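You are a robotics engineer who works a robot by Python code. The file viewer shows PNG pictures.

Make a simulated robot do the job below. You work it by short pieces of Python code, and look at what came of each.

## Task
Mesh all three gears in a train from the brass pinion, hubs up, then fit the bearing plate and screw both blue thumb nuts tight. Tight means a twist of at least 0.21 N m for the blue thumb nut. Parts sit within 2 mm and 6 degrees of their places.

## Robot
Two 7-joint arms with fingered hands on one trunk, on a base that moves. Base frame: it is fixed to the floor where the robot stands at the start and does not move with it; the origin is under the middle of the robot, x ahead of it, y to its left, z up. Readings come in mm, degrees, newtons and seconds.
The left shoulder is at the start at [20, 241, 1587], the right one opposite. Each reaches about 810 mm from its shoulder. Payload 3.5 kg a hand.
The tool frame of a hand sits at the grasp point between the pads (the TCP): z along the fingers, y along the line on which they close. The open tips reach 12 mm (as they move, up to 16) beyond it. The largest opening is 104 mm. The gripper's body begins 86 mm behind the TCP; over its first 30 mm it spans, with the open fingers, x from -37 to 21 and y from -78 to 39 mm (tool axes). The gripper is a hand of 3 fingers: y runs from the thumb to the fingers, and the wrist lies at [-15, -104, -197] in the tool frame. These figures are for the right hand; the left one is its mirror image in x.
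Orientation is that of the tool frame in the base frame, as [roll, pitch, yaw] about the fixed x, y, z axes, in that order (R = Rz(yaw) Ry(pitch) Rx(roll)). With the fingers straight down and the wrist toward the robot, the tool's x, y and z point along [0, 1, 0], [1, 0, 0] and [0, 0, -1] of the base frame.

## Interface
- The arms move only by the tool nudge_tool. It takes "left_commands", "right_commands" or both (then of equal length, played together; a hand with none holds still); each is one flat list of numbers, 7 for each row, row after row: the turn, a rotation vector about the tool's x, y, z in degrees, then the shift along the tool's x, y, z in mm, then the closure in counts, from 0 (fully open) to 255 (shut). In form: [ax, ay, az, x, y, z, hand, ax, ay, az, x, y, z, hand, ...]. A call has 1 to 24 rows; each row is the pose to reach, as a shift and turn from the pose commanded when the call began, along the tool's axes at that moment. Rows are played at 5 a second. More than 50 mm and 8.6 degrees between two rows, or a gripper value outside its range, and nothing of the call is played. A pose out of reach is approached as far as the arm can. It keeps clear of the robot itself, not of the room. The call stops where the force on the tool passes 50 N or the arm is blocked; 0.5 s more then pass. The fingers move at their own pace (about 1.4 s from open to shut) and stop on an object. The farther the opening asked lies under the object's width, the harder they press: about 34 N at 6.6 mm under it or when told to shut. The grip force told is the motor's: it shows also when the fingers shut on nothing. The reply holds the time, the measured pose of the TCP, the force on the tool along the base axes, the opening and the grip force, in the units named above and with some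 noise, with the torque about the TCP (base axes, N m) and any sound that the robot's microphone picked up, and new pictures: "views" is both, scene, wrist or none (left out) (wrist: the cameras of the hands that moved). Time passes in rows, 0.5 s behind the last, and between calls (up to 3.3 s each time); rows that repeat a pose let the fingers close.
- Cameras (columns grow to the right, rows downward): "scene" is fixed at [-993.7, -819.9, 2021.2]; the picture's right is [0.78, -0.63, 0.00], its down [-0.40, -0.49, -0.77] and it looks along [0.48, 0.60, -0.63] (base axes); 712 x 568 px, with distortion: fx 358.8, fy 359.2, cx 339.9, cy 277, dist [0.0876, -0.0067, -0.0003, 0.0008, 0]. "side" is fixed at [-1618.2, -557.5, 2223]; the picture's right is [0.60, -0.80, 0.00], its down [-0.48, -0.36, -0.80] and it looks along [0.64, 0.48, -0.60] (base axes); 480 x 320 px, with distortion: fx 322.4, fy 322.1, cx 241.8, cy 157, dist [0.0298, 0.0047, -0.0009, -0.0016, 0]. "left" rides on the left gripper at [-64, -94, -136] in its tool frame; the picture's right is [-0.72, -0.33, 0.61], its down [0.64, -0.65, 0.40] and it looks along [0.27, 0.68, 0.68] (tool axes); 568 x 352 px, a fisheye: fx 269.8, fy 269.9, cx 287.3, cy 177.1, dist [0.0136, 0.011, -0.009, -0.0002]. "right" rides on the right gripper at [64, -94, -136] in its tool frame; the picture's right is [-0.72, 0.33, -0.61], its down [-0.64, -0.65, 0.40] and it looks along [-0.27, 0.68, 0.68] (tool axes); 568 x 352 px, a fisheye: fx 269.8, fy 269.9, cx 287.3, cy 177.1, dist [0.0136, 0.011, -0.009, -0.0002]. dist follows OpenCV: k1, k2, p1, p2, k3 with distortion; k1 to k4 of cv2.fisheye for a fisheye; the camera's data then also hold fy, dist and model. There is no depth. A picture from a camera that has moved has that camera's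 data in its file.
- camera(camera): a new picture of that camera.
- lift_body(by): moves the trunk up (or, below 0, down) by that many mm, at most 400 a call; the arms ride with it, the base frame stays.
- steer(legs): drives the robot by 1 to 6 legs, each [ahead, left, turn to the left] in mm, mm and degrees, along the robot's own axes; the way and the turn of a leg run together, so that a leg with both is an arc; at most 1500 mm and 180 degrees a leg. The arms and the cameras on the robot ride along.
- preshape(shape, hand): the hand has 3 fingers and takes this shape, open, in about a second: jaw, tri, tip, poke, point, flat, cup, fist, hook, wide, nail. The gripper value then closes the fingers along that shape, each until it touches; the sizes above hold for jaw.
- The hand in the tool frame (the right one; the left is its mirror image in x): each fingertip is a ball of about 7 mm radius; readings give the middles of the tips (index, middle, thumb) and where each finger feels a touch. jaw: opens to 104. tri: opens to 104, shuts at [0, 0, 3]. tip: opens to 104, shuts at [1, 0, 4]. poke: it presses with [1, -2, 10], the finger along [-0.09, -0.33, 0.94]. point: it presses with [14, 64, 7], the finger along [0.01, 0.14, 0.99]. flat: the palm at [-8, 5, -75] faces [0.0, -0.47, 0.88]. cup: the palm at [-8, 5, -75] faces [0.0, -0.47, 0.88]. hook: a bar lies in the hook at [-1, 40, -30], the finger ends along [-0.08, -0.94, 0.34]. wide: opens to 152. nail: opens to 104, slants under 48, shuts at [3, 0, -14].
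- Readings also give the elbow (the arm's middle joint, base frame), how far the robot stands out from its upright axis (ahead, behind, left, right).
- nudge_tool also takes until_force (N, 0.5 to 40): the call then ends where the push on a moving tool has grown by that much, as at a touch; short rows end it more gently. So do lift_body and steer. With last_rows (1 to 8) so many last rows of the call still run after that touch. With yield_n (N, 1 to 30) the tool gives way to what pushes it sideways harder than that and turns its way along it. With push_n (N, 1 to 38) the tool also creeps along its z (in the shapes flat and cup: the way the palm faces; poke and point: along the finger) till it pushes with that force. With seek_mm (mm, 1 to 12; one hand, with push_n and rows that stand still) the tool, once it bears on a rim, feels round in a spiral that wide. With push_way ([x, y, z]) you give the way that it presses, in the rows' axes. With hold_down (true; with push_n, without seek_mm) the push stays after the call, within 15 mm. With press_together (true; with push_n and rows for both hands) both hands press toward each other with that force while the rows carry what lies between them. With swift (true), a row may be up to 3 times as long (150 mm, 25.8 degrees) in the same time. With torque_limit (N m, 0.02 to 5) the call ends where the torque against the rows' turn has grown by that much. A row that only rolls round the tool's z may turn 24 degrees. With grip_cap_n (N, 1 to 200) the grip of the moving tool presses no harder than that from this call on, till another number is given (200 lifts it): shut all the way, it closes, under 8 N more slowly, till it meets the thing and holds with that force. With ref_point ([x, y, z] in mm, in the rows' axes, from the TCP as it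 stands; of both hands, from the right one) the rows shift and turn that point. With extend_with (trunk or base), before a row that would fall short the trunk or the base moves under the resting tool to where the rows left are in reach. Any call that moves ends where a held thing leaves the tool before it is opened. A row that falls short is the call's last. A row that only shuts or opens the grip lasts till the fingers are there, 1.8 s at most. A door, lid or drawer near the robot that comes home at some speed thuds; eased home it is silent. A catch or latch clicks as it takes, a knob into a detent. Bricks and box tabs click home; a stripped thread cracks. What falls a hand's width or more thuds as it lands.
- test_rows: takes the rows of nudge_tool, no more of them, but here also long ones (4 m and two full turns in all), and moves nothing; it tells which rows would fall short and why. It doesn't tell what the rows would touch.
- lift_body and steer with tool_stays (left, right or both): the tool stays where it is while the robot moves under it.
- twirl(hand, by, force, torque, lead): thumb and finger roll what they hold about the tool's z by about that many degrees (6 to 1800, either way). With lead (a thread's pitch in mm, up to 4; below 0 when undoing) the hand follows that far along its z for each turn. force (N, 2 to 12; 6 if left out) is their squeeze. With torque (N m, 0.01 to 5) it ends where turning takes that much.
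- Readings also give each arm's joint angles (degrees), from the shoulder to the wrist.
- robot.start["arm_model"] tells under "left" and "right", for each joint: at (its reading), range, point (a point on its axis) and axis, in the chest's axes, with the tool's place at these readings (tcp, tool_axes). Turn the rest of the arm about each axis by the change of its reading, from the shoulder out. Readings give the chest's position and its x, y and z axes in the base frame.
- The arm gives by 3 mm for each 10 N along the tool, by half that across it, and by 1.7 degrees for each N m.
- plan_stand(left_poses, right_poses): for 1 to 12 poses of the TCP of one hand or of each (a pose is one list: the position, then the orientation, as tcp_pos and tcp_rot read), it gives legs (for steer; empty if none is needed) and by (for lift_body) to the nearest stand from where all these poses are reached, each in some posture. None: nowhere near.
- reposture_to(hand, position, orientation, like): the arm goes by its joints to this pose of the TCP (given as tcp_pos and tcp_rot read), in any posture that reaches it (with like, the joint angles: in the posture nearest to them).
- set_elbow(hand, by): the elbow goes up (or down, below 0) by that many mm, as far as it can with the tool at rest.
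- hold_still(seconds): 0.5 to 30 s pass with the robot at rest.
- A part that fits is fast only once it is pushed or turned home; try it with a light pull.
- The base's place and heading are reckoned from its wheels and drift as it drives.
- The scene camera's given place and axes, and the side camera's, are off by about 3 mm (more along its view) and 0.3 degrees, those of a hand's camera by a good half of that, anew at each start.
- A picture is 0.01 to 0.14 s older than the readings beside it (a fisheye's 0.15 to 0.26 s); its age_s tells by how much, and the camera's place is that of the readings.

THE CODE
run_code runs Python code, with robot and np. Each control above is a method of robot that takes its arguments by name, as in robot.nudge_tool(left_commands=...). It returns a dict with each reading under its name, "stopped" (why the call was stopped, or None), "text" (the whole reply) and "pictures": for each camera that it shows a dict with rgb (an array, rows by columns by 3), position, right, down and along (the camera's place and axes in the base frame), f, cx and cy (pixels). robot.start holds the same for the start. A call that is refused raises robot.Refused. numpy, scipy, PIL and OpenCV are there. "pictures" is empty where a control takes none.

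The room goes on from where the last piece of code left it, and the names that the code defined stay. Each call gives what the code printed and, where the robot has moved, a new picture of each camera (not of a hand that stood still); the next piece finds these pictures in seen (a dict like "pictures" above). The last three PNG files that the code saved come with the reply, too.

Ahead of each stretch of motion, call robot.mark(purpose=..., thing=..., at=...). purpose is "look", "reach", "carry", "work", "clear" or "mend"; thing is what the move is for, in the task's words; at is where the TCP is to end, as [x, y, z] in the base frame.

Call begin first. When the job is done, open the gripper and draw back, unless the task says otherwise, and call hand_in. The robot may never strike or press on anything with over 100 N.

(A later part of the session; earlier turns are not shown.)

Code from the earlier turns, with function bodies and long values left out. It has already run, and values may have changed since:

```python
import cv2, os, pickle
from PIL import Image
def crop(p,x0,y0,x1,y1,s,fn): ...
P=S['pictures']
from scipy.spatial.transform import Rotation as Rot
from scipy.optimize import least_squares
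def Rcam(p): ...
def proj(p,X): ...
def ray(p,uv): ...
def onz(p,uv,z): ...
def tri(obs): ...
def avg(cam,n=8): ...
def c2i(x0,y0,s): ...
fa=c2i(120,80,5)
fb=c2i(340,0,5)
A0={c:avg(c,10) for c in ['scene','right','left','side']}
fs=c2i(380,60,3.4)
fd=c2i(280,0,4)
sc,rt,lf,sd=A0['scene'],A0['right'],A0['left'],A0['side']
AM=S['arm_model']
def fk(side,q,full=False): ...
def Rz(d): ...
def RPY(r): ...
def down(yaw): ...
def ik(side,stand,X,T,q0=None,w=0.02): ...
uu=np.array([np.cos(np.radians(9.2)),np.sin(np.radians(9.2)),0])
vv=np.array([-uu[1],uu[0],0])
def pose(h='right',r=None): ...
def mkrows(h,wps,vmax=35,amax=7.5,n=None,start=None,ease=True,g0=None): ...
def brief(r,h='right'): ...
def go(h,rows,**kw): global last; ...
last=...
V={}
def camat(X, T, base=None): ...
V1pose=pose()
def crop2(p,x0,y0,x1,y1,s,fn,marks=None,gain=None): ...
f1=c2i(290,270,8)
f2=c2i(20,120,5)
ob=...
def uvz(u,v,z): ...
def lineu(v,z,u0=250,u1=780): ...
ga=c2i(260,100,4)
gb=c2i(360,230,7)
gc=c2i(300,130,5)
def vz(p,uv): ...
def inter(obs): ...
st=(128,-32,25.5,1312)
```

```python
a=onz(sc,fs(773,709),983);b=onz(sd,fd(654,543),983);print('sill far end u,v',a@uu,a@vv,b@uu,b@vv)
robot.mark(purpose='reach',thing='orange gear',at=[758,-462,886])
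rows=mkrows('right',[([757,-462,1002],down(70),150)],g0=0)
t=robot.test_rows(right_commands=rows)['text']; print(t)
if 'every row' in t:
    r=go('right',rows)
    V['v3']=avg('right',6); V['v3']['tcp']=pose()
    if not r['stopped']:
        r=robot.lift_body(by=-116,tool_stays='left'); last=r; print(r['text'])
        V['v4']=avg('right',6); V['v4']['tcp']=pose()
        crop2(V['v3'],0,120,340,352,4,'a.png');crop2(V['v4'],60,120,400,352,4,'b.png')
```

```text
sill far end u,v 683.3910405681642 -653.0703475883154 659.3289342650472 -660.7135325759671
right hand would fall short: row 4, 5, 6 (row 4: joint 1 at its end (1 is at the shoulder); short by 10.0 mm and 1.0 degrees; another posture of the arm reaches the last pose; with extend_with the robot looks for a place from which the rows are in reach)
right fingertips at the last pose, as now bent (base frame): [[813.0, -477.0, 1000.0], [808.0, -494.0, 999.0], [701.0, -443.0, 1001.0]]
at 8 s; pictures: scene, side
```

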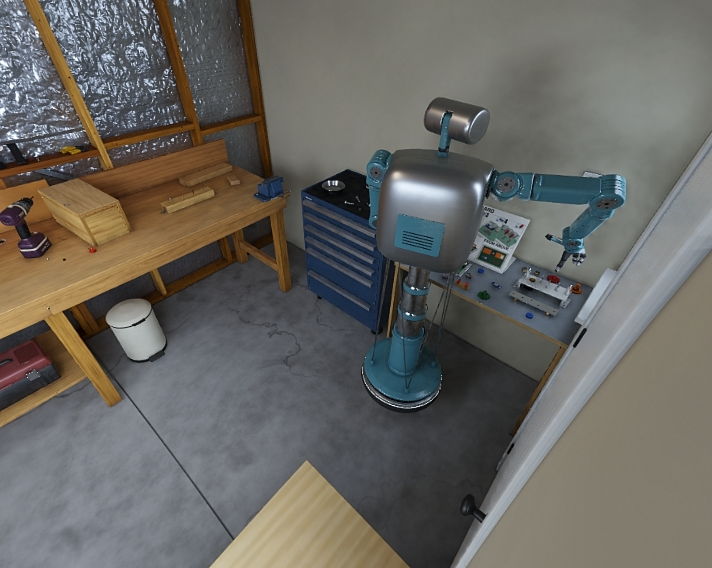

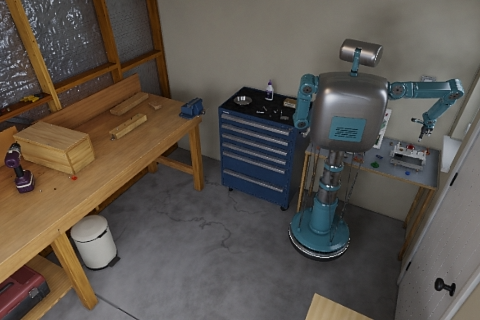

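```python
def chest(r=None):
    r=r or last
    return np.array(r['chest position']),np.array(r['chest axes']).T
def fkb(q,side='right',dz=0):
    c,C=chest(); x,t,p=fk(side,q,True); return C@x+c+[0,0,dz],C@t,p@C.T+c+[0,0,dz]
def ikb(X,T,q0,ez=None,dz=0,side='right',w=0.02):
    m=AM[side]; lo,hi=np.array(m['range']).T; mid=(lo+hi)/2; half=(hi-lo)/2
    def f(q):
        x,t,p=fkb(q,side,dz)
        return np.r_[x-X,Rot.from_matrix(t@T.T).as_rotvec()*300,(w*50*((q-mid)/half)**3 if ez is None else [0.05*(p[3][2]-ez)])]
    r=least_squares(f,np.clip(q0,lo+1,hi-1),bounds=(lo,hi),max_nfev=100)
    return r.x,np.linalg.norm(r.fun[:6]),fkb(r.x,side,dz)[2]
q0=np.array(last['right_joint angles']); print(fkb(q0)[0],pose()[0])
for ez in (1300,1260,1230,1200):
    q,e,p=ikb(np.array([757,-462,1002.]),down(70),[20,52,-15,50,46,-33,21],ez); print(ez,np.round(q),round(e,1),np.round(p[3]))
    print('   ',[tuple(np.round([x@uu,x@vv,x[2]]).astype(int).tolist()) for x in [fkb(q0+(q-q0)*s)[0] for s in np.linspace(0,1,7)]])
```

```text
[ 634.03757813 -440.81157377  999.16802741] [ 634.1 -439.3  997.7]
1300 [  2.  66. -14.  71.  41. -42.  50.] 0.0 [ 395. -473. 1300.]
    [(555, -537, 999), (592, -558, 1009), (619, -576, 1016), (638, -590, 1019), (652, -596, 1017), (663, -592, 1011), (673, -577, 1002)]
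1260 [ -0.  56.   3.  71.  35. -49.  38.] 0.0 [ 381. -455. 1260.]
    [(555, -537, 999), (604, -551, 1013), (638, -569, 1026), (659, -586, 1033), (669, -596, 1031), (673, -594, 1020), (673, -577, 1002)]
1230 [  2.  47.  14.  71.  29. -54.  28.] 0.0 [ 376. -431. 1230.]
    [(555, -537, 999), (614, -546, 1018), (655, -564, 1037), (677, -585, 1049), (683, -599, 1046), (680, -598, 1030), (673, -577, 1002)]
1200 [  7.  37.  27.  71.  20. -59.  15.] 0.0 [ 378. -392. 1200.]
    [(555, -537, 999), (629, -540, 1027), (678, -560, 1058), (700, -588, 1077), (700, -609, 1073), (688, -609, 1046), (673, -577, 1002)]
at 8 s; pictures: none, as the robot has not moved
```

```python
q,e,p=ikb(np.array([757,-460,1008.]),down(70),[2,66,-14,71,41,-42,50],1275); print(np.round(q))
robot.mark(purpose='reach',thing='orange gear',at=[758,-460,892])
r=robot.reposture_to(hand='right',position=[757,-460,1008],orientation=[180,0,70],like=[float(a) for a in q]); last=r; brief(r)
V['v3']=avg('right',6); V['v3']['tcp']=pose()
if not r['stopped']:
    r=robot.lift_body(by=-116,tool_stays='left'); last=r; print(r['text'])
    V['v4']=avg('right',6); V['v4']['tcp']=pose()
    crop2(V['v3'],0,120,340,352,4,'a.png');crop2(V['v4'],60,120,400,352,4,'b.png')
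```

```text
[ -1.  60.  -2.  72.  37. -48.  42.]
stopped: None | t 9.8
  tcp_pos [757.9, -459.2, 1008.0];  tcp_rot [179.8, -0.1, 70.2];  contact_force [-0.7, -0.5, -0.5];  moment [-0.01, 0.03, -0.01];  opening 103.8;  finger_force 0.0;  fingertips [[5.4, 58.1, 3.5], [-11.0, 59.1, 3.3], [-0.2, -58.3, 1.8]];  joint angles [-1.2, 60.7, -2.0, 73.0, 37.9, -47.8, 43.1];  elbow [382.1, -468.7, 1276.5];
time_s: 10.7
left_tcp_pos: [390.3, 59.3, 965.6]
left_tcp_rot: [-179.9, 0.0, 115.6]
left_contact_force: [-0.4, -0.9, 0.0]
left_moment: [0.0, -0.02, 0.0]
left_opening: 103.6
left_finger_force: 0.0
left_shape: jaw
left_fingertips: [[-4.9, 57.6, 3.6], [11.0, 58.6, 4.4], [0.3, -58.7, 2.3]]
left_joint angles: [16.5, 8.0, -75.2, 107.0, -18.9, -93.4, 73.4]
left_elbow: [118.4, 248.1, 1128.2]
left hand out of reach, approached as far as the arm can: row 1
right_tcp_pos: [756.8, -459.9, 997.9]
right_tcp_rot: [179.8, -0.1, 70.2]
right_contact_force: [0.4, 0.4, -0.5]
right_moment: [0.04, -0.03, -0.01]
right_opening: 103.8
right_finger_force: 0.0
right_shape: jaw
right_fingertips: [[5.4, 58.1, 3.5], [-11.0, 59.1, 3.3], [-0.2, -58.3, 1.8]]
right_joint angles: [-1.1, 60.3, -2.0, 72.7, 37.5, -47.5, 42.9]
right_elbow: [384.7, -464.0, 1269.5]
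trunk travel left (down, up): [-511.0, 243.0]
robot x, y, heading: [123.9, -34.4, 25.5]
stands out: [446.0, 240.0, 317.0, 725.0]
chest position: [128.4, -31.3, 1419.5]
chest axes: [[0.9026, 0.43, -0.0192], [-0.4301, 0.9028, -0.0001], [0.0173, 0.0083, 0.9998]]
at 11 s; pictures: scene, right, side, a.png, b.png
```

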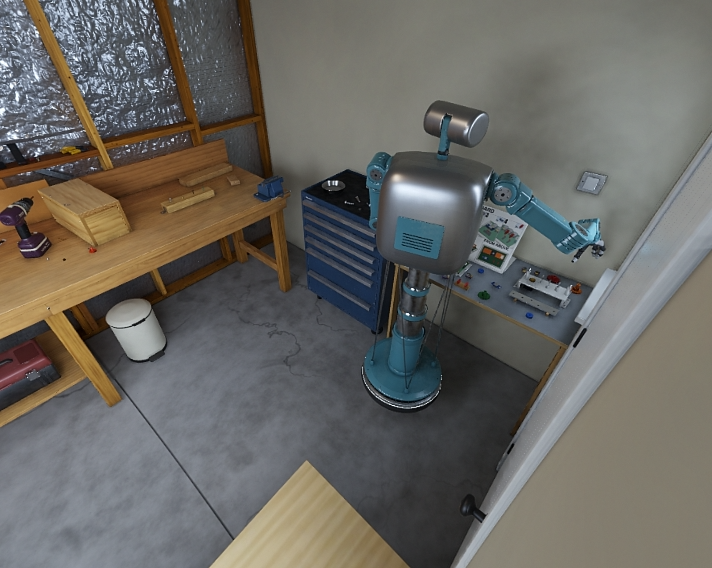

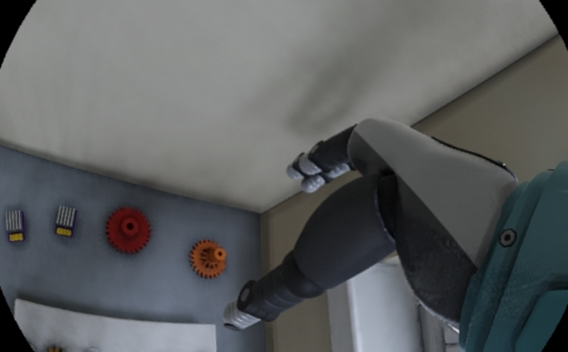

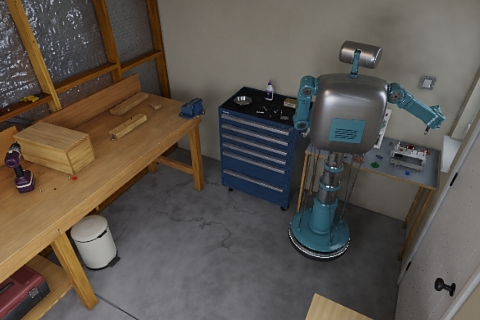

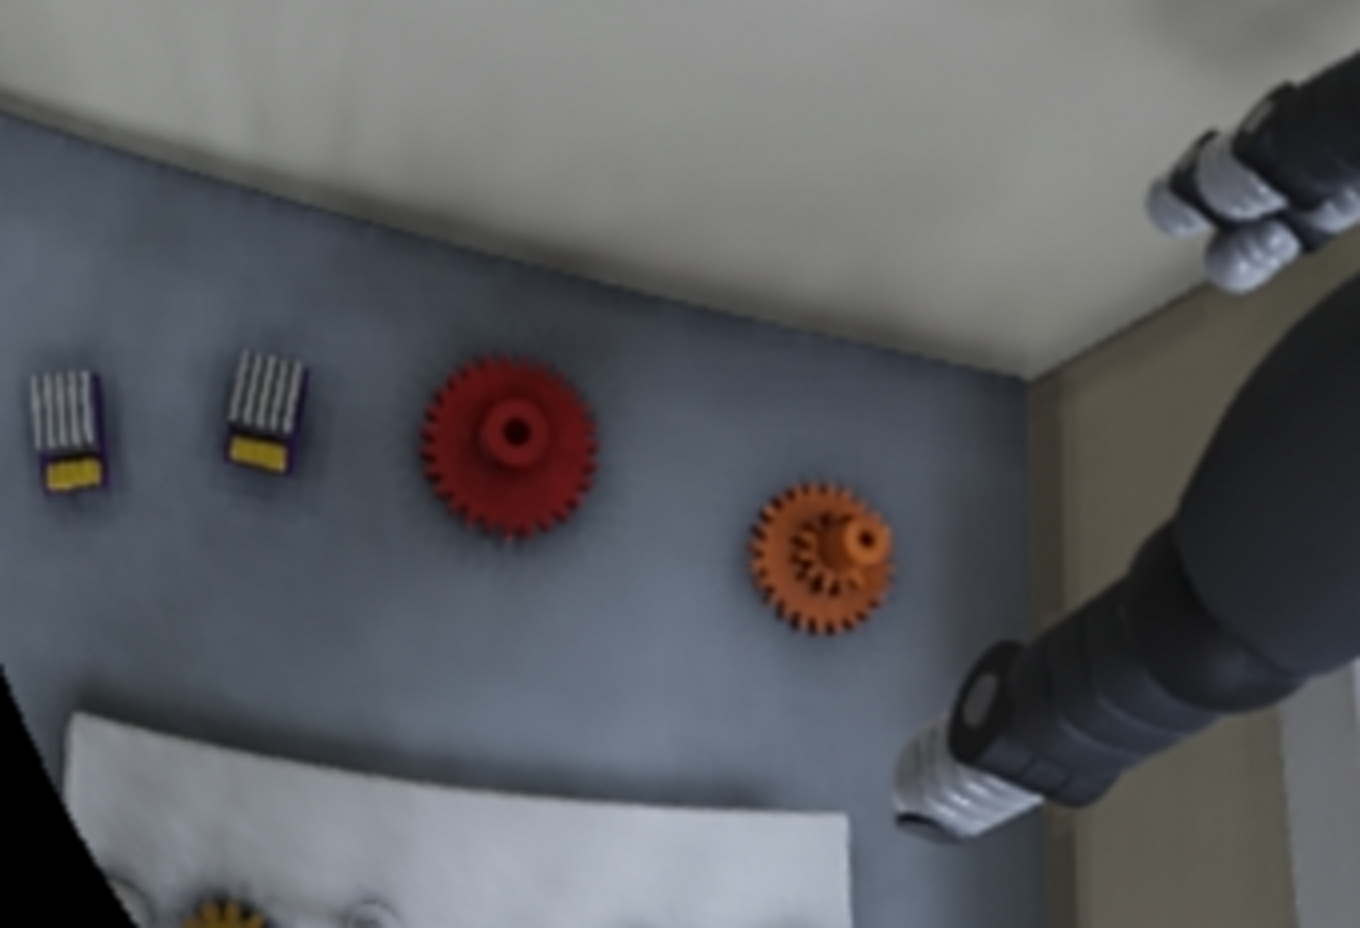

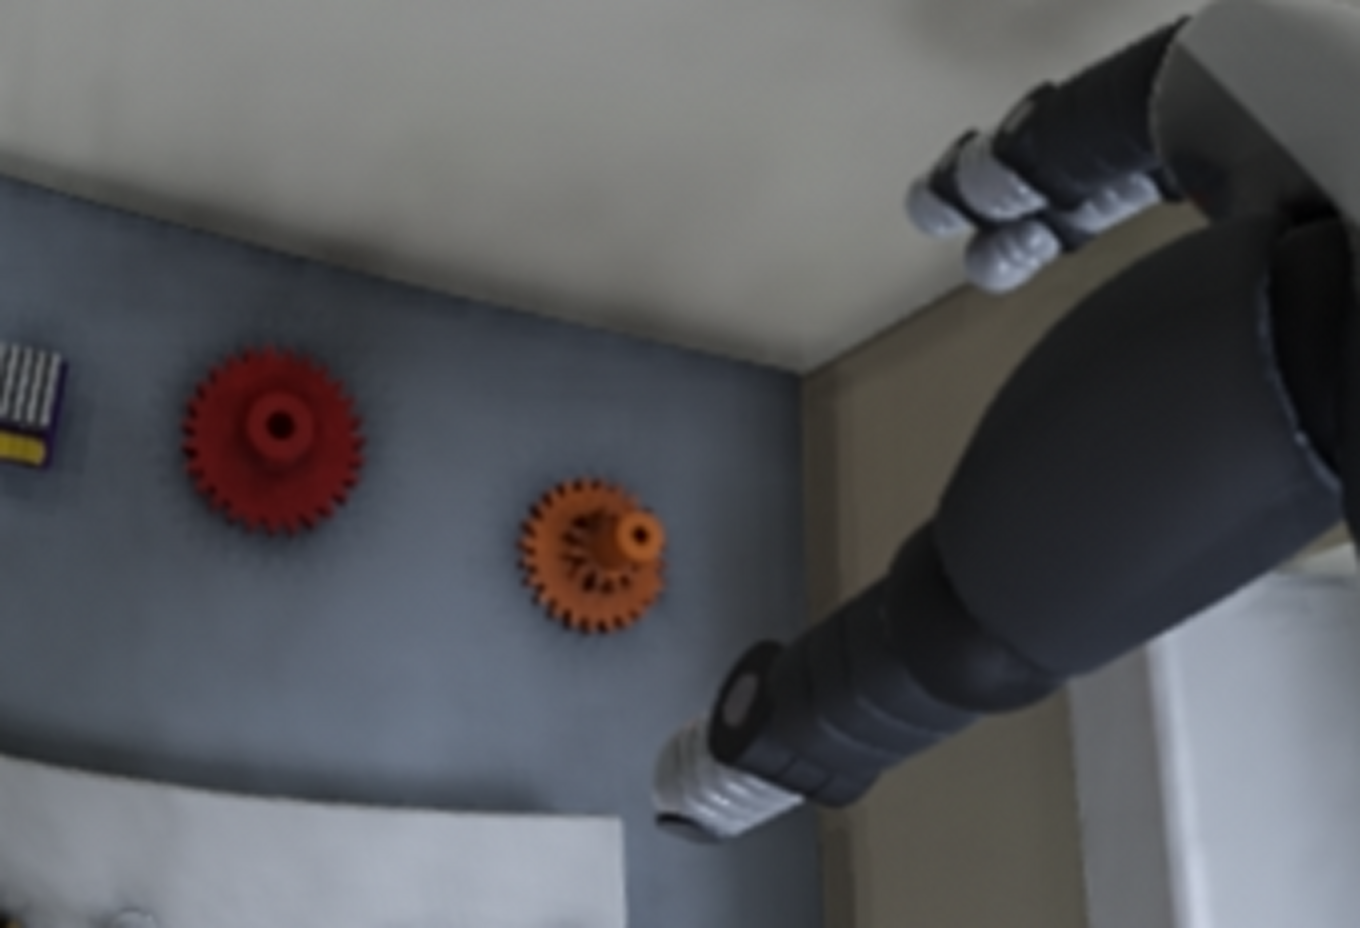

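```python
rowsL=mkrows('left',[([385,125,1092],down(58),0)])
t=robot.test_rows(left_commands=rowsL)['text']; print(t)
if 'every row' in t:
    robot.mark(purpose='clear',thing='left hand above the table',at=[385,125,1092])
    r=go('left',rowsL)
    robot.mark(purpose='reach',thing='orange gear',at=[757,-460,890])
    r=robot.lift_body(by=-108); last=r; print(r['text'])
    V['v5']=avg('right',6); V['v5']['tcp']=pose()
    crop2(V['v5'],40,120,380,352,4,'a.png')
```

```text
left hand would fall short: row 2, 3, 4, 5, 6, 7, 8, 9, 10 (row 2: the arm would meet the robot's body; short by 16.0 mm and 7.0 degrees; another posture of the arm reaches the last pose; with extend_with the robot looks for a place from which the rows are in reach)
left fingertips at the last pose, as now bent (base frame): [[431.0, 90.0, 1089.0], [441.0, 103.0, 1088.0], [335.0, 157.0, 1090.0]]
at 11 s; pictures: scene, side
```

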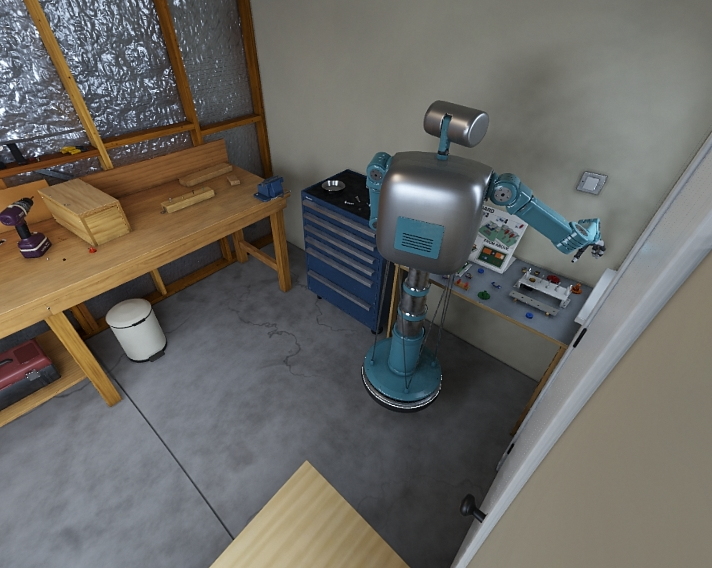

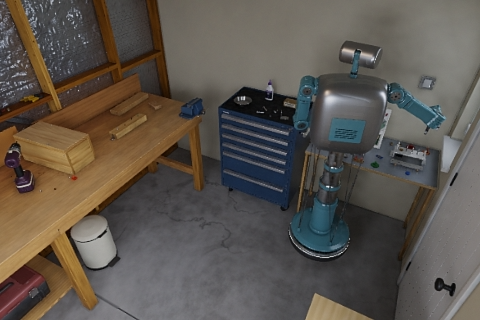

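```python
c={'a':[([440,110,1000],down(108),0),([460,120,1085],down(90),0)],
'b':[([440,110,1000],down(108),0),([460,110,1085],down(62),0)],
'c':[([460,110,1085],down(105),0)],
'd':[([450,90,990],down(112),0),([490,60,1090],down(62),0)]}
for k,w in c.items():
    rows=mkrows('left',w); print(k,len(rows)//7,robot.test_rows(left_commands=rows)['text'])
```

```text
a 7 every row is in reach
left fingertips at the last pose, as now bent (base frame): [[518.0, 114.0, 1082.0], [519.0, 131.0, 1081.0], [401.0, 121.0, 1083.0]]
b 11 every row is in reach
left fingertips at the last pose, as now bent (base frame): [[508.0, 78.0, 1082.0], [517.0, 92.0, 1081.0], [408.0, 138.0, 1083.0]]
c 7 every row is in reach
left fingertips at the last pose, as now bent (base frame): [[518.0, 119.0, 1082.0], [514.0, 136.0, 1081.0], [403.0, 95.0, 1083.0]]
d 11 every row is in reach
left fingertips at the last pose, as now bent (base frame): [[538.0, 28.0, 1087.0], [547.0, 42.0, 1086.0], [438.0, 88.0, 1088.0]]
at 11 s; pictures: scene, side
```

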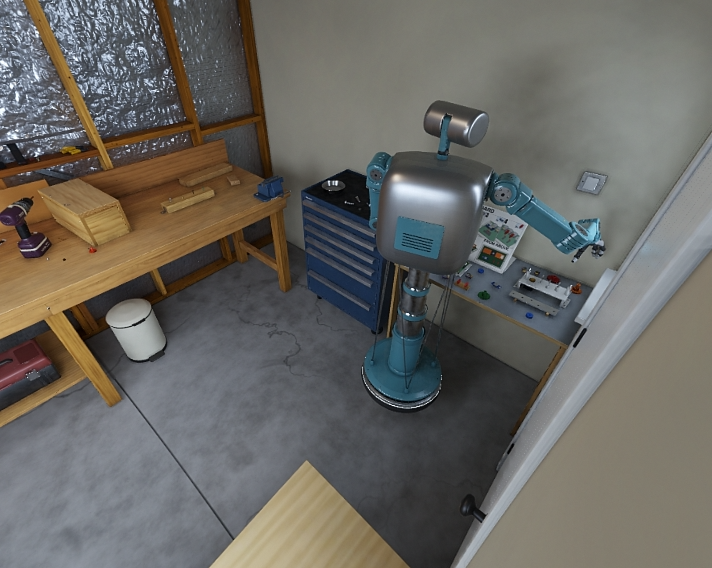

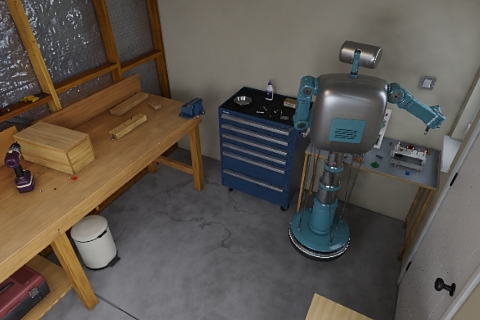

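```python
robot.mark(purpose='clear',thing='left hand above the table',at=[460,110,1085])
r=go('left',mkrows('left',c['b']))
if not r['stopped']:
    robot.mark(purpose='reach',thing='orange gear',at=[757,-460,890])
    r=robot.lift_body(by=-108); last=r; print(r['text'])
    V['v5']=avg('right',6); V['v5']['tcp']=pose()
    crop2(V['v5'],40,120,380,352,4,'a.png')
```

```text
stopped: None | t 13.2
  tcp_pos [460.2, 111.2, 1085.7];  tcp_rot [180.0, -0.1, 61.8];  contact_force [0.1, 0.5, -0.2];  moment [0.04, 0.03, -0.02];  opening 103.6;  finger_force 0.1;  fingertips [[-4.9, 57.6, 3.6], [11.0, 58.6, 4.4], [0.3, -58.7, 2.3]];  joint angles [43.7, 23.3, -65.0, 115.8, 36.9, -73.8, 22.1];  elbow [185.4, 368.3, 1212.4];
  > left joints allow a turn about the tool's z of: [190.0, -70.0]
time_s: 15.1
left_tcp_pos: [459.7, 110.3, 978.4]
left_tcp_rot: [180.0, -0.1, 61.9]
left_contact_force: [-0.4, -0.1, 0.8]
left_moment: [-0.01, -0.04, -0.01]
left_opening: 103.6
left_finger_force: 0.1
left_shape: jaw
left_fingertips: [[-4.9, 57.6, 3.6], [11.0, 58.6, 4.4], [0.3, -58.7, 2.3]]
left_joint angles: [38.5, 20.4, -58.6, 118.7, 32.8, -79.4, 17.9]
left_elbow: [185.6, 356.2, 1076.0]
right_tcp_pos: [757.5, -459.4, 891.4]
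right_tcp_rot: [179.9, 0.0, 70.2]
right_contact_force: [-0.6, 0.4, 0.2]
right_moment: [0.05, -0.02, -0.02]
right_opening: 103.8
right_finger_force: 0.0
right_shape: jaw
right_fingertips: [[5.4, 58.1, 3.5], [-11.0, 59.1, 3.3], [-0.2, -58.3, 1.8]]
right_joint angles: [-2.7, 53.4, 11.5, 76.1, 33.5, -52.7, 34.9]
right_elbow: [379.3, -449.5, 1128.8]
trunk travel left (down, up): [-403.0, 351.0]
robot x, y, heading: [123.9, -34.4, 25.5]
stands out: [446.0, 240.0, 390.0, 725.0]
chest position: [142.0, -24.5, 1308.2]
chest axes: [[0.9012, 0.4293, -0.0598], [-0.4301, 0.9028, -0.0001], [0.0539, 0.0258, 0.9982]]
at 15 s; pictures: scene, right, left, side, a.png
```

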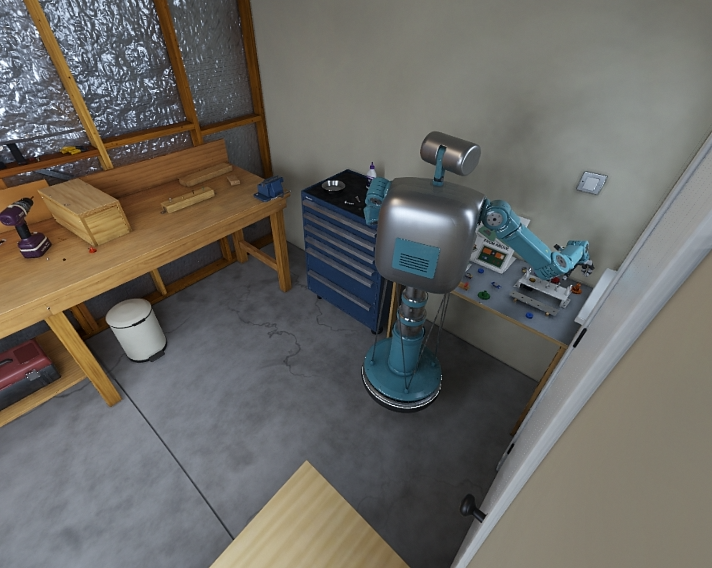

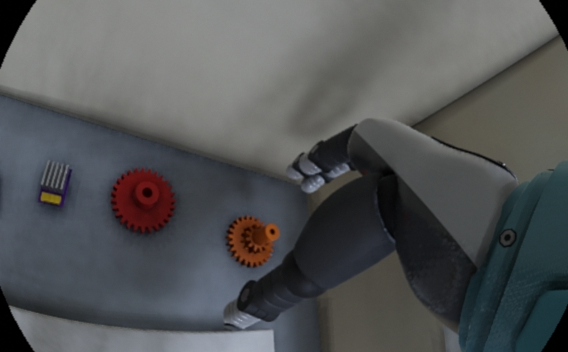

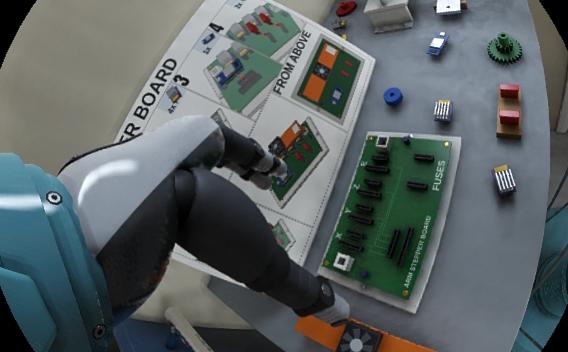

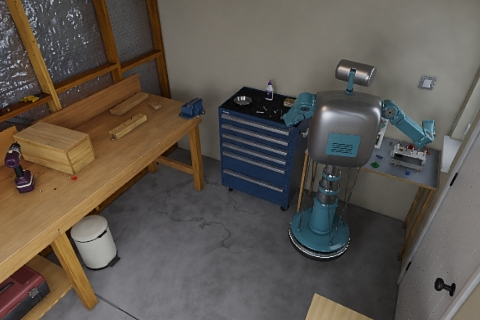

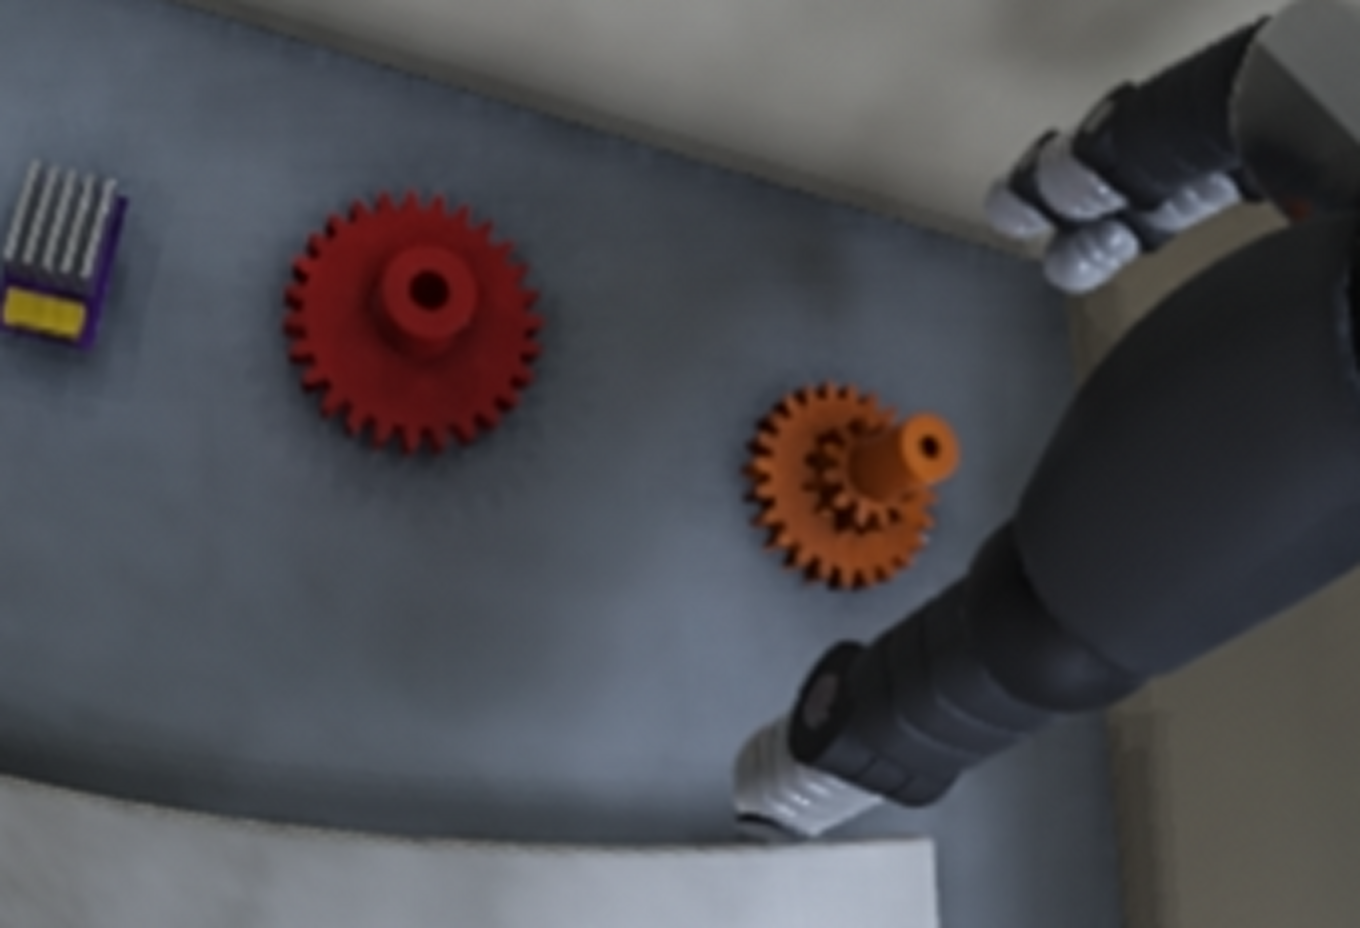

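```python
def blob(p,uv,rad=3.0,dark=True,ch=None,it=4):
    im=p['rgb'].astype(float); g=im.mean(2) if ch is None else im[...,ch]
    s=8;R=int(rad+3);u0,v0=int(round(uv[0])),int(round(uv[1]))
    x0,y0=max(u0-R,0),max(v0-R,0)
    c=cv2.resize(g[y0:v0+R+1,x0:u0+R+1].astype(np.float32),None,fx=s,fy=s,interpolation=cv2.INTER_CUBIC)
    yy,xx=np.mgrid[:c.shape[0],:c.shape[1]]; xx=(xx+.5)/s-.5+x0; yy=(yy+.5)/s-.5+y0
    u,v=uv
    if not dark: c=-c
    for i in range(it):
        d=np.hypot(xx-u,yy-v); m=d<rad; ring=(d>=rad*.85)&(d<rad*1.1)
        th=(np.median(c[ring])+c[m].min())/2
        w=np.clip(th-c,0,None)**0.5*m
        u,v=(w*xx).sum()/w.sum(),(w*yy).sum()/w.sum()
    return (round(u,2),round(v,2))
f3=c2i(0,120,4);f4=c2i(60,120,4);f5=c2i(40,120,4)
O={}  # name -> {view: uv}
O['or']={'v1':blob(V['v1'],f1(720,254),2,ch=0),'v2':blob(V['v2'],f2(1197,319),2.8,ch=0),'v3':blob(V['v3'],f3(866,540),3,ch=0),'v4':blob(V['v4'],f4(640,535),3,ch=0),'v5':blob(V['v5'],f5(930,446),4.5,ch=0)}
O['red']={'v2':blob(V['v2'],f2(852,150),4,ch=0),'v3':blob(V['v3'],f3(516,431),5,ch=0),'v4':blob(V['v4'],f4(280,425),5,ch=0),'v5':blob(V['v5'],f5(430,289),7,ch=0)}
O['cBR']={'v2':f2(1151,569),'v3':f3(848,815),'v4':f4(621,818),'v5':f5(934,838)}
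O['cBL']={'v1':f1(320,147),'v2':f2(340,269),'v3':f3(74,711)}
del O['cBL']['v1']
for k in ['s1','s2','s3','p2','s1b','p2sh']: O[k]={'v1':ob[k][0][1],'v2':ob[k][1][1]}
O['corner']={'v1':f1(822,250),'v3':f3(1029,380),'v4':f4(803,374)}
print(O['or'],O['red'])
CAL=np.zeros(6)
def corr(p,c=None,d=None):
    c=CAL if c is None else c
    q=dict(p); M=Rcam(p)
    q['position']=p['position']+M.T@c[3:]
    M=Rot.from_rotvec(np.radians(c[:3])).as_matrix()@M
    if d is not None:
        M=Rot.from_rotvec(np.radians(d[:3])).as_matrix()@M; q['position']=q['position']+d[3:]
    q['right'],q['down'],q['along']=M
    return q
def bundle(O,sig={},extra=None,show=True,sv=(0.07,0.4)):
    global CAL,PT,DV
    names=[k for k in O if len(O[k])>=2]; views=sorted({v for k in names for v in O[k]})
    X0=np.array([tri([(V[v],uv) for v,uv in O[k].items()])[0] for k in names])
    def unp(x): return x[:6],dict(zip(views,x[6:6+6*len(views)].reshape(-1,6))),dict(zip(names,x[6+6*len(views):].reshape(-1,3)))
    def f(x):
        c,d,X=unp(x); res=[c[:3]/0.2,c[3:]/1.5]
        for v in views:
            p=corr(V[v],c,d[v]); ks=[k for k in names if v in O[k]]
            e=proj(p,[X[k] for k in ks])-np.array([O[k][v] for k in ks])
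            res+=[(e/np.array([sig.get(k,0.35) for k in ks])[:,None]).ravel(),d[v][:3]/sv[0],d[v][3:]/sv[1]]
        if extra: res.append(extra(X,c))
        return np.concatenate(res)
    r=least_squares(f,np.r_[np.zeros(6+6*len(views)),X0.ravel()],loss='soft_l1',f_scale=2)
    CAL,DV,PT=unp(r.x); cov=np.linalg.inv(r.jac.T@r.jac); sd_=np.sqrt(np.diag(cov))
    if show:
        print('cal',np.round(CAL,2),'sd',np.round(sd_[:6],2),'cost',round(r.cost,1))
        for i,k in enumerate(names):
            e=[np.round(proj(corr(V[v],CAL,DV[v]),PT[k])[0]-O[k][v],1).tolist() for v in O[k]]
            print(k,np.round(PT[k],1),np.round(sd_[6+6*len(views)+3*i:][:3],1),e)
bundle(O,sig={'or':.15,'red':.15,'corner':.7,'s1b':.6,'p2sh':.6,'s1':.5,'s2':.5,'s3':.5,'p2':.5})
```

```text
{'v1': (np.float64(381.46), np.float64(301.15)), 'v2': (np.float64(259.19), np.float64(183.19)), 'v3': (np.float64(216.21), np.float64(254.33)), 'v4': (np.float64(219.59), np.float64(253.3)), 'v5': (np.float64(271.98), np.float64(231.19))} {'v2': (np.float64(190.06), np.float64(149.68)), 'v3': (np.float64(128.73), np.float64(227.59)), 'v4': (np.float64(129.67), np.float64(225.95)), 'v5': (np.float64(146.9), np.float64(192.23))}
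cal [-0.09 -0.02  0.23  0.79 -0.49  1.  ] sd [0.14 0.15 0.16 1.4  1.42 1.45] cost 8.6
or [ 779.5 -487.7  845.5] [1.5 1.4 2.1] [[-0.0, 0.1], [-0.0, -0.1], [0.0, -0.0], [0.0, 0.0], [-0.0, 0.0]]
red [ 781.1 -380.6  826.5] [1.6 1.4 2.2] [[-0.1, 0.1], [0.0, 0.1], [0.0, 0.0], [0.0, -0.1]]
cBR [ 697.1 -491.1  854.2] [1.4 1.3 2.1] [[0.3, 0.0], [-0.2, -0.3], [0.1, -0.1], [-0.1, 0.3]]
cBL [ 665.  -290.8  854.5] [1.6 1.4 2.3] [[0.0, 0.0], [-0.0, -0.0]]
s1 [ 642.5 -373.5  895.6] [1.7 1.3 2.3] [[0.0, -0.3], [0.1, 0.2]]
s2 [ 634.4 -411.6  894.7] [1.7 1.3 2.4] [[0.0, -0.2], [0.0, 0.1]]
s3 [ 648.9 -448.3  894.7] [1.7 1.5 2.5] [[-0.0, -0.4], [0.1, 0.2]]
p2 [ 655.5 -491.3  907.4] [1.8 1.8 2.6] [[-0.0, -0.1], [0.0, 0.1]]
s1b [ 642.8 -373.4  847.5] [1.9 1.4 2.8] [[0.0, -0.1], [0.0, 0.0]]
p2sh [ 654.2 -489.5  893.3] [1.9 1.9 3. ] [[0.1, 0.4], [-0.1, -0.2]]
corner [ 877.  -563.5  797.3] [3.1 2.9 4.4] [[0.1, 0.2], [0.0, -0.0], [-0.1, -0.0]]
at 15 s; pictures: none, as the robot has not moved
```

```python
O['or']['v1']=f1(720,254)
O['cBR']['v1']=f1(620,492)
crop2(V['v1'],200,190,400,352,7,'a.png')
sig={'or':.2,'red':.15,'corner':.7,'s1b':.6,'p2sh':.6,'s1':.5,'s2':.5,'s3':.5,'p2':.5,'cBR':.5}
del O['cBR']['v1']
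bundle(O,sig=sig)
def topdown(p,z,cx,cy,half,s=10,yaw=0,fn=None,gain=None,marks=None):
    # picture up = +x(rotated by yaw), left = +y
    n=int(2*half*s); a=(np.arange(n)+.5)/s-half
    A,B=np.meshgrid(a,a); R=Rz(yaw)
    Xp=np.stack([-B.ravel(),-A.ravel(),np.zeros(n*n)],1)@R.T+[cx,cy,z]
    uv=proj(p,Xp).astype(np.float32).reshape(n,n,2)
    im=cv2.remap(p['rgb'],uv[...,0],uv[...,1],cv2.INTER_CUBIC)
    if gain: im=np.clip((im.astype(float)-gain[0])*255/(gain[1]-gain[0]),0,255).astype(np.uint8)
    im=im.copy()
    for m in marks or []:
        d=R.T@np.array([m[0]-cx,m[1]-cy,0]); c=((half-d[1])*s-.5,(half-d[0])*s-.5)
        cv2.circle(im,(int(c[0]*16),int(c[1]*16)),int(m[2]*s*16),(0,255,255),1,cv2.LINE_AA,4)
    if fn: Image.fromarray(im).save(fn)
    return im
def cv_(v): return corr(V[v],CAL,DV.get(v))
print([np.round(proj(cv_('v1'),PT[k])[0],1) for k in ['cBR','cBL','red']])
```

```text
cal [ 0.03 -0.15  0.47  0.55  0.43  0.22] sd [0.14 0.16 0.19 1.38 1.42 1.37] cost 7.6
or [ 778.  -488.9  844.9] [1.6 1.4 2.1] [[0.1, 0.1], [0.0, -0.1], [0.0, -0.1], [0.0, -0.0], [-0.1, 0.1]]
red [ 779.4 -381.5  825.6] [1.7 1.4 2.2] [[-0.1, 0.0], [0.0, 0.1], [0.0, 0.0], [0.0, -0.1]]
cBR [ 695.3 -492.2  854.2] [1.4 1.4 2.2] [[0.3, 0.0], [-0.2, -0.3], [0.1, -0.1], [-0.1, 0.3]]
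cBL [ 663.  -291.6  853.8] [1.6 1.4 2.2] [[-0.0, -0.0], [0.0, 0.0]]
s1 [ 639.  -373.9  900.1] [1.7 1.3 2.3] [[0.0, -0.1], [0.0, 0.1]]
s2 [ 631.  -411.2  899.7] [1.7 1.3 2.3] [[0.0, -0.1], [0.0, 0.1]]
s3 [ 644.9 -446.9  900.3] [1.8 1.5 2.5] [[-0.0, -0.4], [0.1, 0.2]]
p2 [ 651.1 -488.6  913.5] [1.8 1.8 2.6] [[-0.0, -0.2], [0.1, 0.1]]
s1b [ 639.3 -374.   852.7] [1.9 1.4 2.7] [[-0.0, 0.1], [-0.0, -0.1]]
p2sh [ 649.9 -487.1  899.6] [1.9 1.9 2.9] [[0.0, 0.3], [-0.1, -0.1]]
corner [ 871.3 -560.7  804.6] [3.1 2.9 4.4] [[-0.1, -0.2], [0.1, 0.1], [-0.0, 0.0]]
[array([366.9, 331.9]), array([298.7, 247.6]), array([347.8, 259.6])]
at 15 s; pictures: a.png
```

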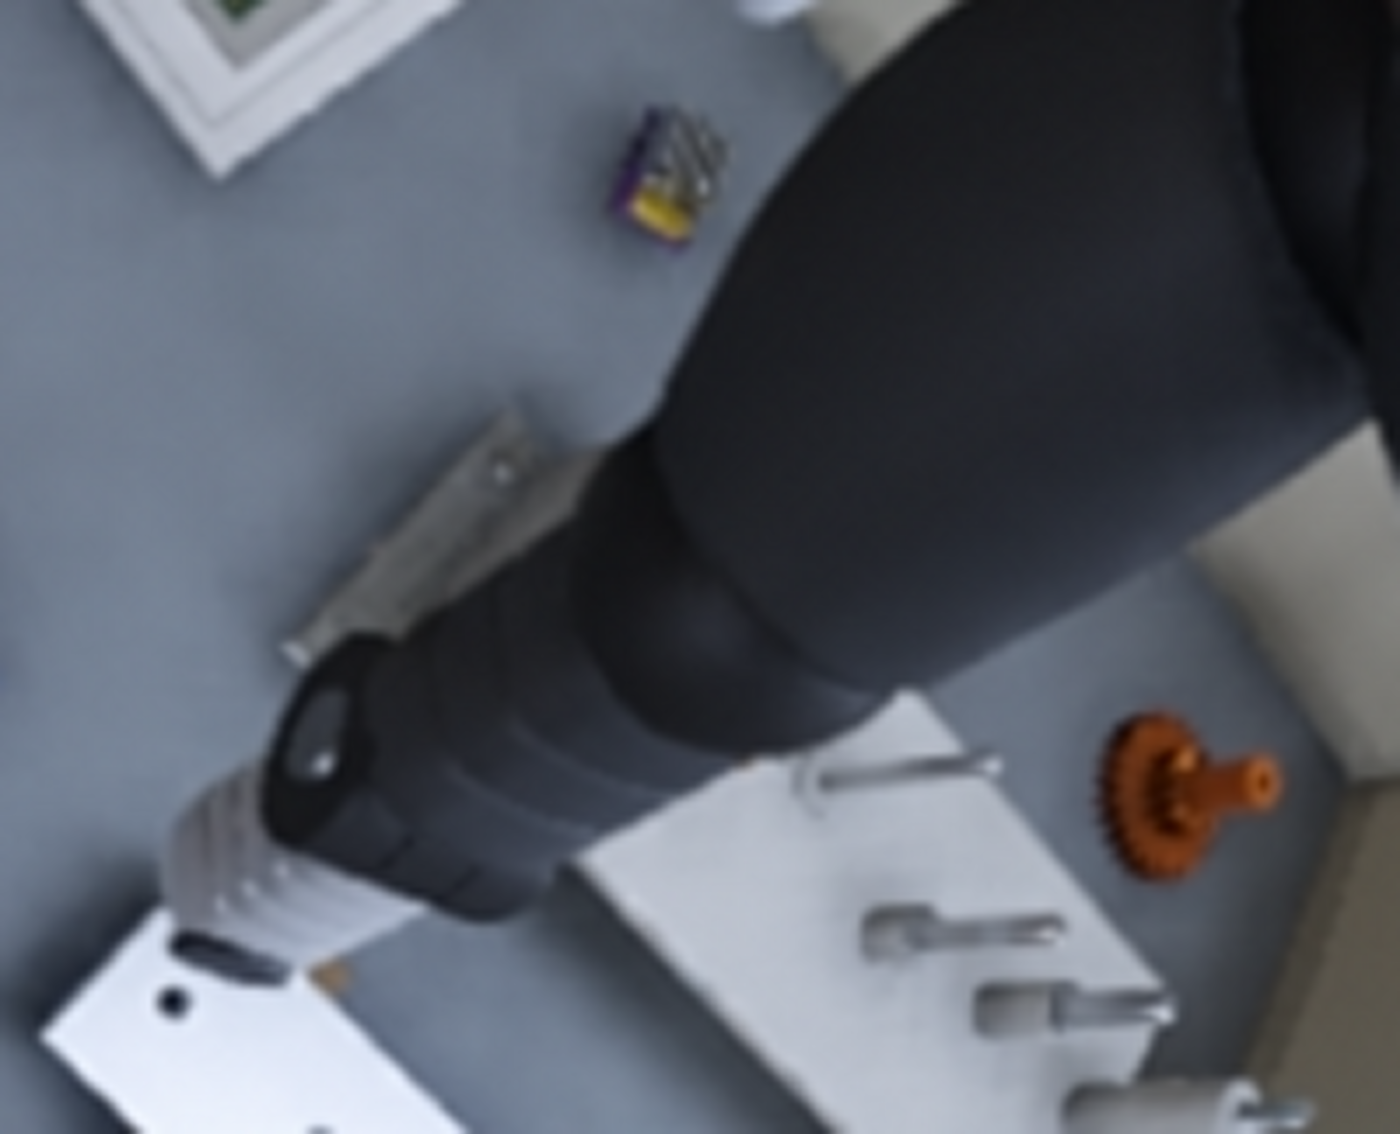

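```python
g1=c2i(200,190,7)
O['h1']={'v1':blob(V['v1'],g1(173,1002),4),'v2':blob(V['v2'],f2(181,1028),4.5)}
O['drv']={'v1':g1(658,215),'v2':f2(365,96),'v3':f3(75,473)}
sig.update(h1=.2,drv=.5); bundle(O,sig=sig)
o=PT['or'];rd=PT['red']
ims=[topdown(cv_('v5'),z,o[0],o[1],32,6,marks=[(o[0],o[1],r)]) for z,r in [(o[2],7),(o[2]-26,11),(o[2]-34,25)]]
ims2=[topdown(cv_('v5'),z,rd[0],rd[1],32,6,marks=[(rd[0],rd[1],r)]) for z,r in [(rd[2],10),(rd[2]-12,28),(rd[2]-16,28)]]
Image.fromarray(np.vstack([np.hstack(ims),np.hstack(ims2)])).save('a.png')
pin=onz(cv_('v2'),f2(453,545),862); print('pin',pin,np.linalg.norm((pin-PT['s1'])[:2]),np.linalg.norm((PT['s2']-PT['s1'])[:2]),np.linalg.norm((PT['s2']-PT['s3'])[:2]))
gr=onz(cv_('v1'),c2i(70,280,8)(343,320),810); print('green',gr,onz(cv_('v1'),c2i(70,280,8)(350,338),836))
Image.fromarray(np.hstack([topdown(cv_('v2'),862,pin[0],pin[1],32,8,marks=[(pin[0],pin[1],13)]),topdown(cv_('v1'),810,gr[0],gr[1],32,8,marks=[(gr[0],gr[1],27)])])).save('b.png')
```

```text
cal [ 0.02 -0.13  0.46  0.74  0.86  0.15] sd [0.13 0.15 0.19 1.39 1.45 1.36] cost 9.2
or [ 777.7 -489.1  844.6] [1.6 1.4 2.1] [[0.0, 0.1], [0.0, -0.1], [0.0, -0.0], [0.0, 0.0], [-0.1, 0.1]]
red [ 779.3 -381.7  824.9] [1.7 1.4 2.2] [[-0.1, 0.0], [0.0, 0.1], [0.0, 0.0], [0.0, -0.1]]
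cBR [ 695.  -492.5  853.9] [1.4 1.4 2.2] [[0.3, 0.0], [-0.2, -0.3], [0.1, -0.1], [-0.1, 0.3]]
cBL [ 662.6 -291.6  853. ] [1.6 1.4 2.2] [[-0.1, -0.0], [0.1, 0.0]]
s1 [ 638.4 -374.1  900.3] [1.7 1.3 2.3] [[0.0, -0.1], [0.0, 0.0]]
s2 [ 630.5 -411.4  899.9] [1.6 1.3 2.3] [[0.0, -0.0], [0.0, 0.0]]
s3 [ 644.4 -447.1  900.4] [1.7 1.4 2.5] [[-0.0, -0.3], [0.1, 0.2]]
p2 [ 650.7 -488.8  913.5] [1.8 1.7 2.6] [[-0.0, -0.2], [0.1, 0.1]]
s1b [ 638.7 -374.2  853.1] [1.8 1.4 2.7] [[-0.0, 0.2], [-0.0, -0.1]]
p2sh [ 649.5 -487.3  899.6] [1.9 1.9 2.9] [[0.1, 0.3], [-0.1, -0.2]]
corner [ 871.2 -561.   804.3] [3.1 2.9 4.4] [[-0.1, -0.2], [0.1, 0.1], [0.0, 0.0]]
h1 [ 508.6 -326.9  821.2] [1.4 1.2 2.1] [[0.0, -0.1], [0.0, 0.1]]
drv [ 719.9 -260.6  814.4] [1.9 1.6 2.3] [[0.2, 0.4], [-0.4, 0.1], [0.0, -0.3]]
pin [ 621.71087829 -342.56683765  862.        ] 35.6849293613113 38.15865296139892 38.34641276049076
green [ 402.67853428 -240.49670451  810.        ] [ 401.95481277 -240.82943805  836.        ]
at 15 s; pictures: a.png, b.png
```

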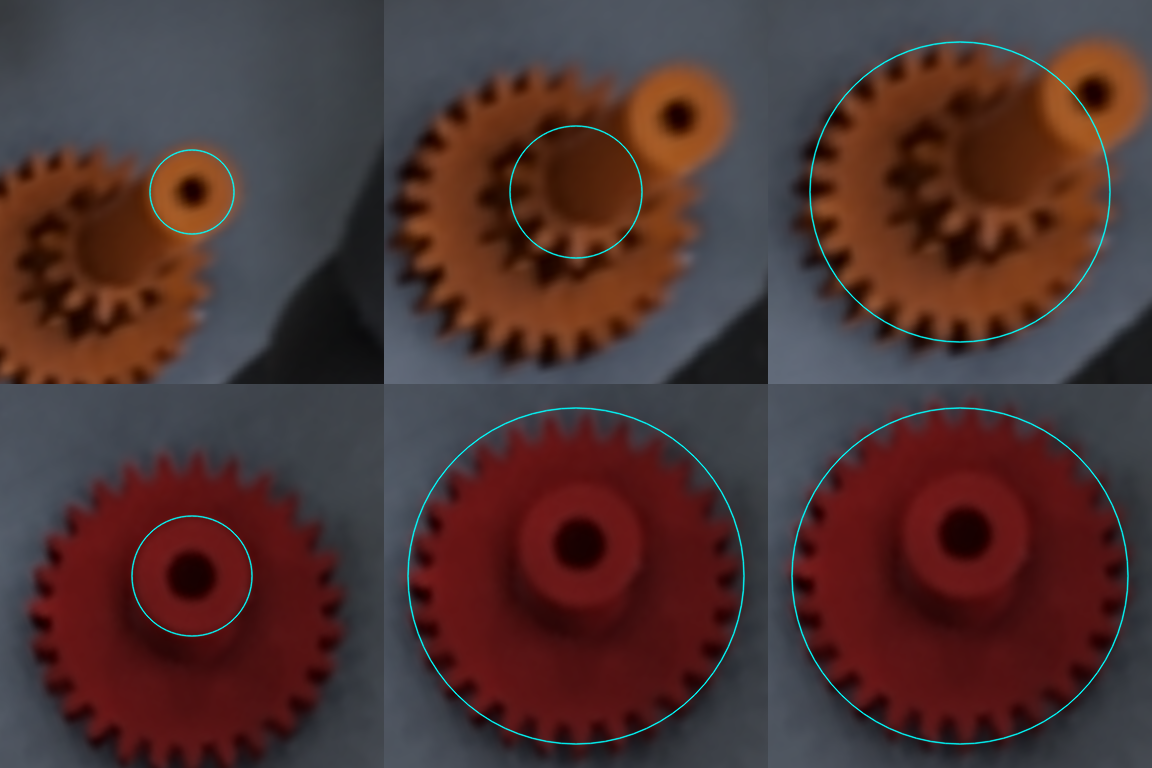

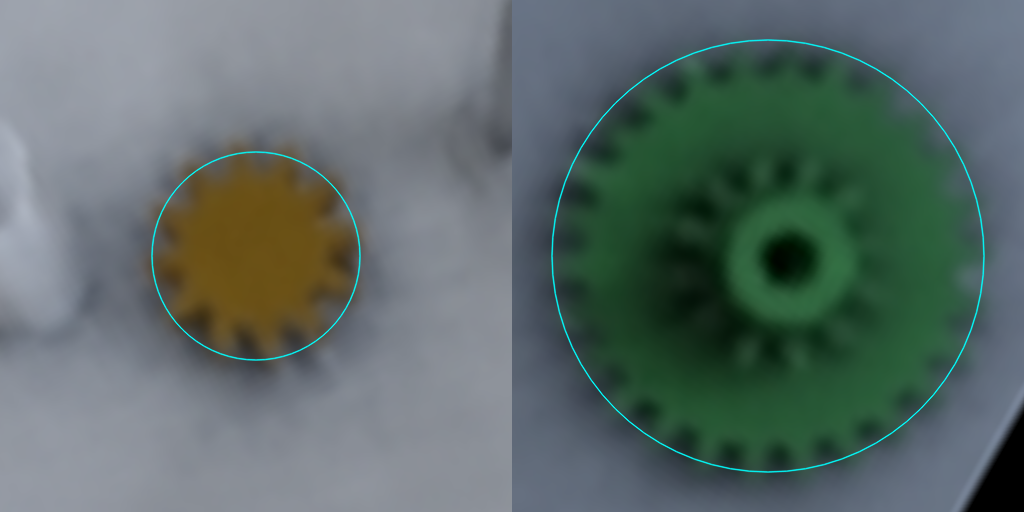

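```python
T=down(70); HUB=np.array([-2.8,0.7,0])
Xg=np.array([o[0],o[1],836.])-T@HUB; print(Xg)
rows=mkrows('right',[(Xg+[-2,2,30],T,135),(Xg+[0,0,14],T,150),(Xg,T,150)],vmax=14,g0=40)
t=robot.test_rows(right_commands=rows)['text']; print(len(rows)//7,t)
if 'every row' in t:
    robot.mark(purpose='reach',thing='orange gear',at=Xg.tolist())
    r=go('right',rows,until_force=8,grip_cap_n=20)
    V['v6']=avg('right',4); V['v6']['tcp']=pose()
    crop2(V['v6'],200,150,360,300,7,'a.png',marks=[proj(cv_('v6'),PT['or'])])
```

```text
[ 778.02110331 -486.27924638  836.        ]
8 every row is in reach
right fingertips at the last pose, as now bent (base frame): [[834.0, -501.0, 832.0], [829.0, -518.0, 831.0], [722.0, -467.0, 833.0]]
stopped: None | t 18.4
  tcp_pos [778.2, -484.6, 835.3];  tcp_rot [180.0, -0.1, 69.7];  contact_force [0.7, 0.2, -0.2];  moment [0.0, -0.03, -0.02];  opening 43.5;  finger_force 0.0;  fingertips [[6.5, 28.2, 3.7], [-10.9, 28.8, 4.0], [0.3, -29.5, 2.1]];  joint angles [11.5, 49.4, 3.7, 52.1, 36.3, -40.4, 22.3];  elbow [410.8, -417.8, 1113.7];
  > right joints allow a turn about the tool's z of: [60.0, -10.0]
at 18 s; pictures: scene, right, side, a.png
```

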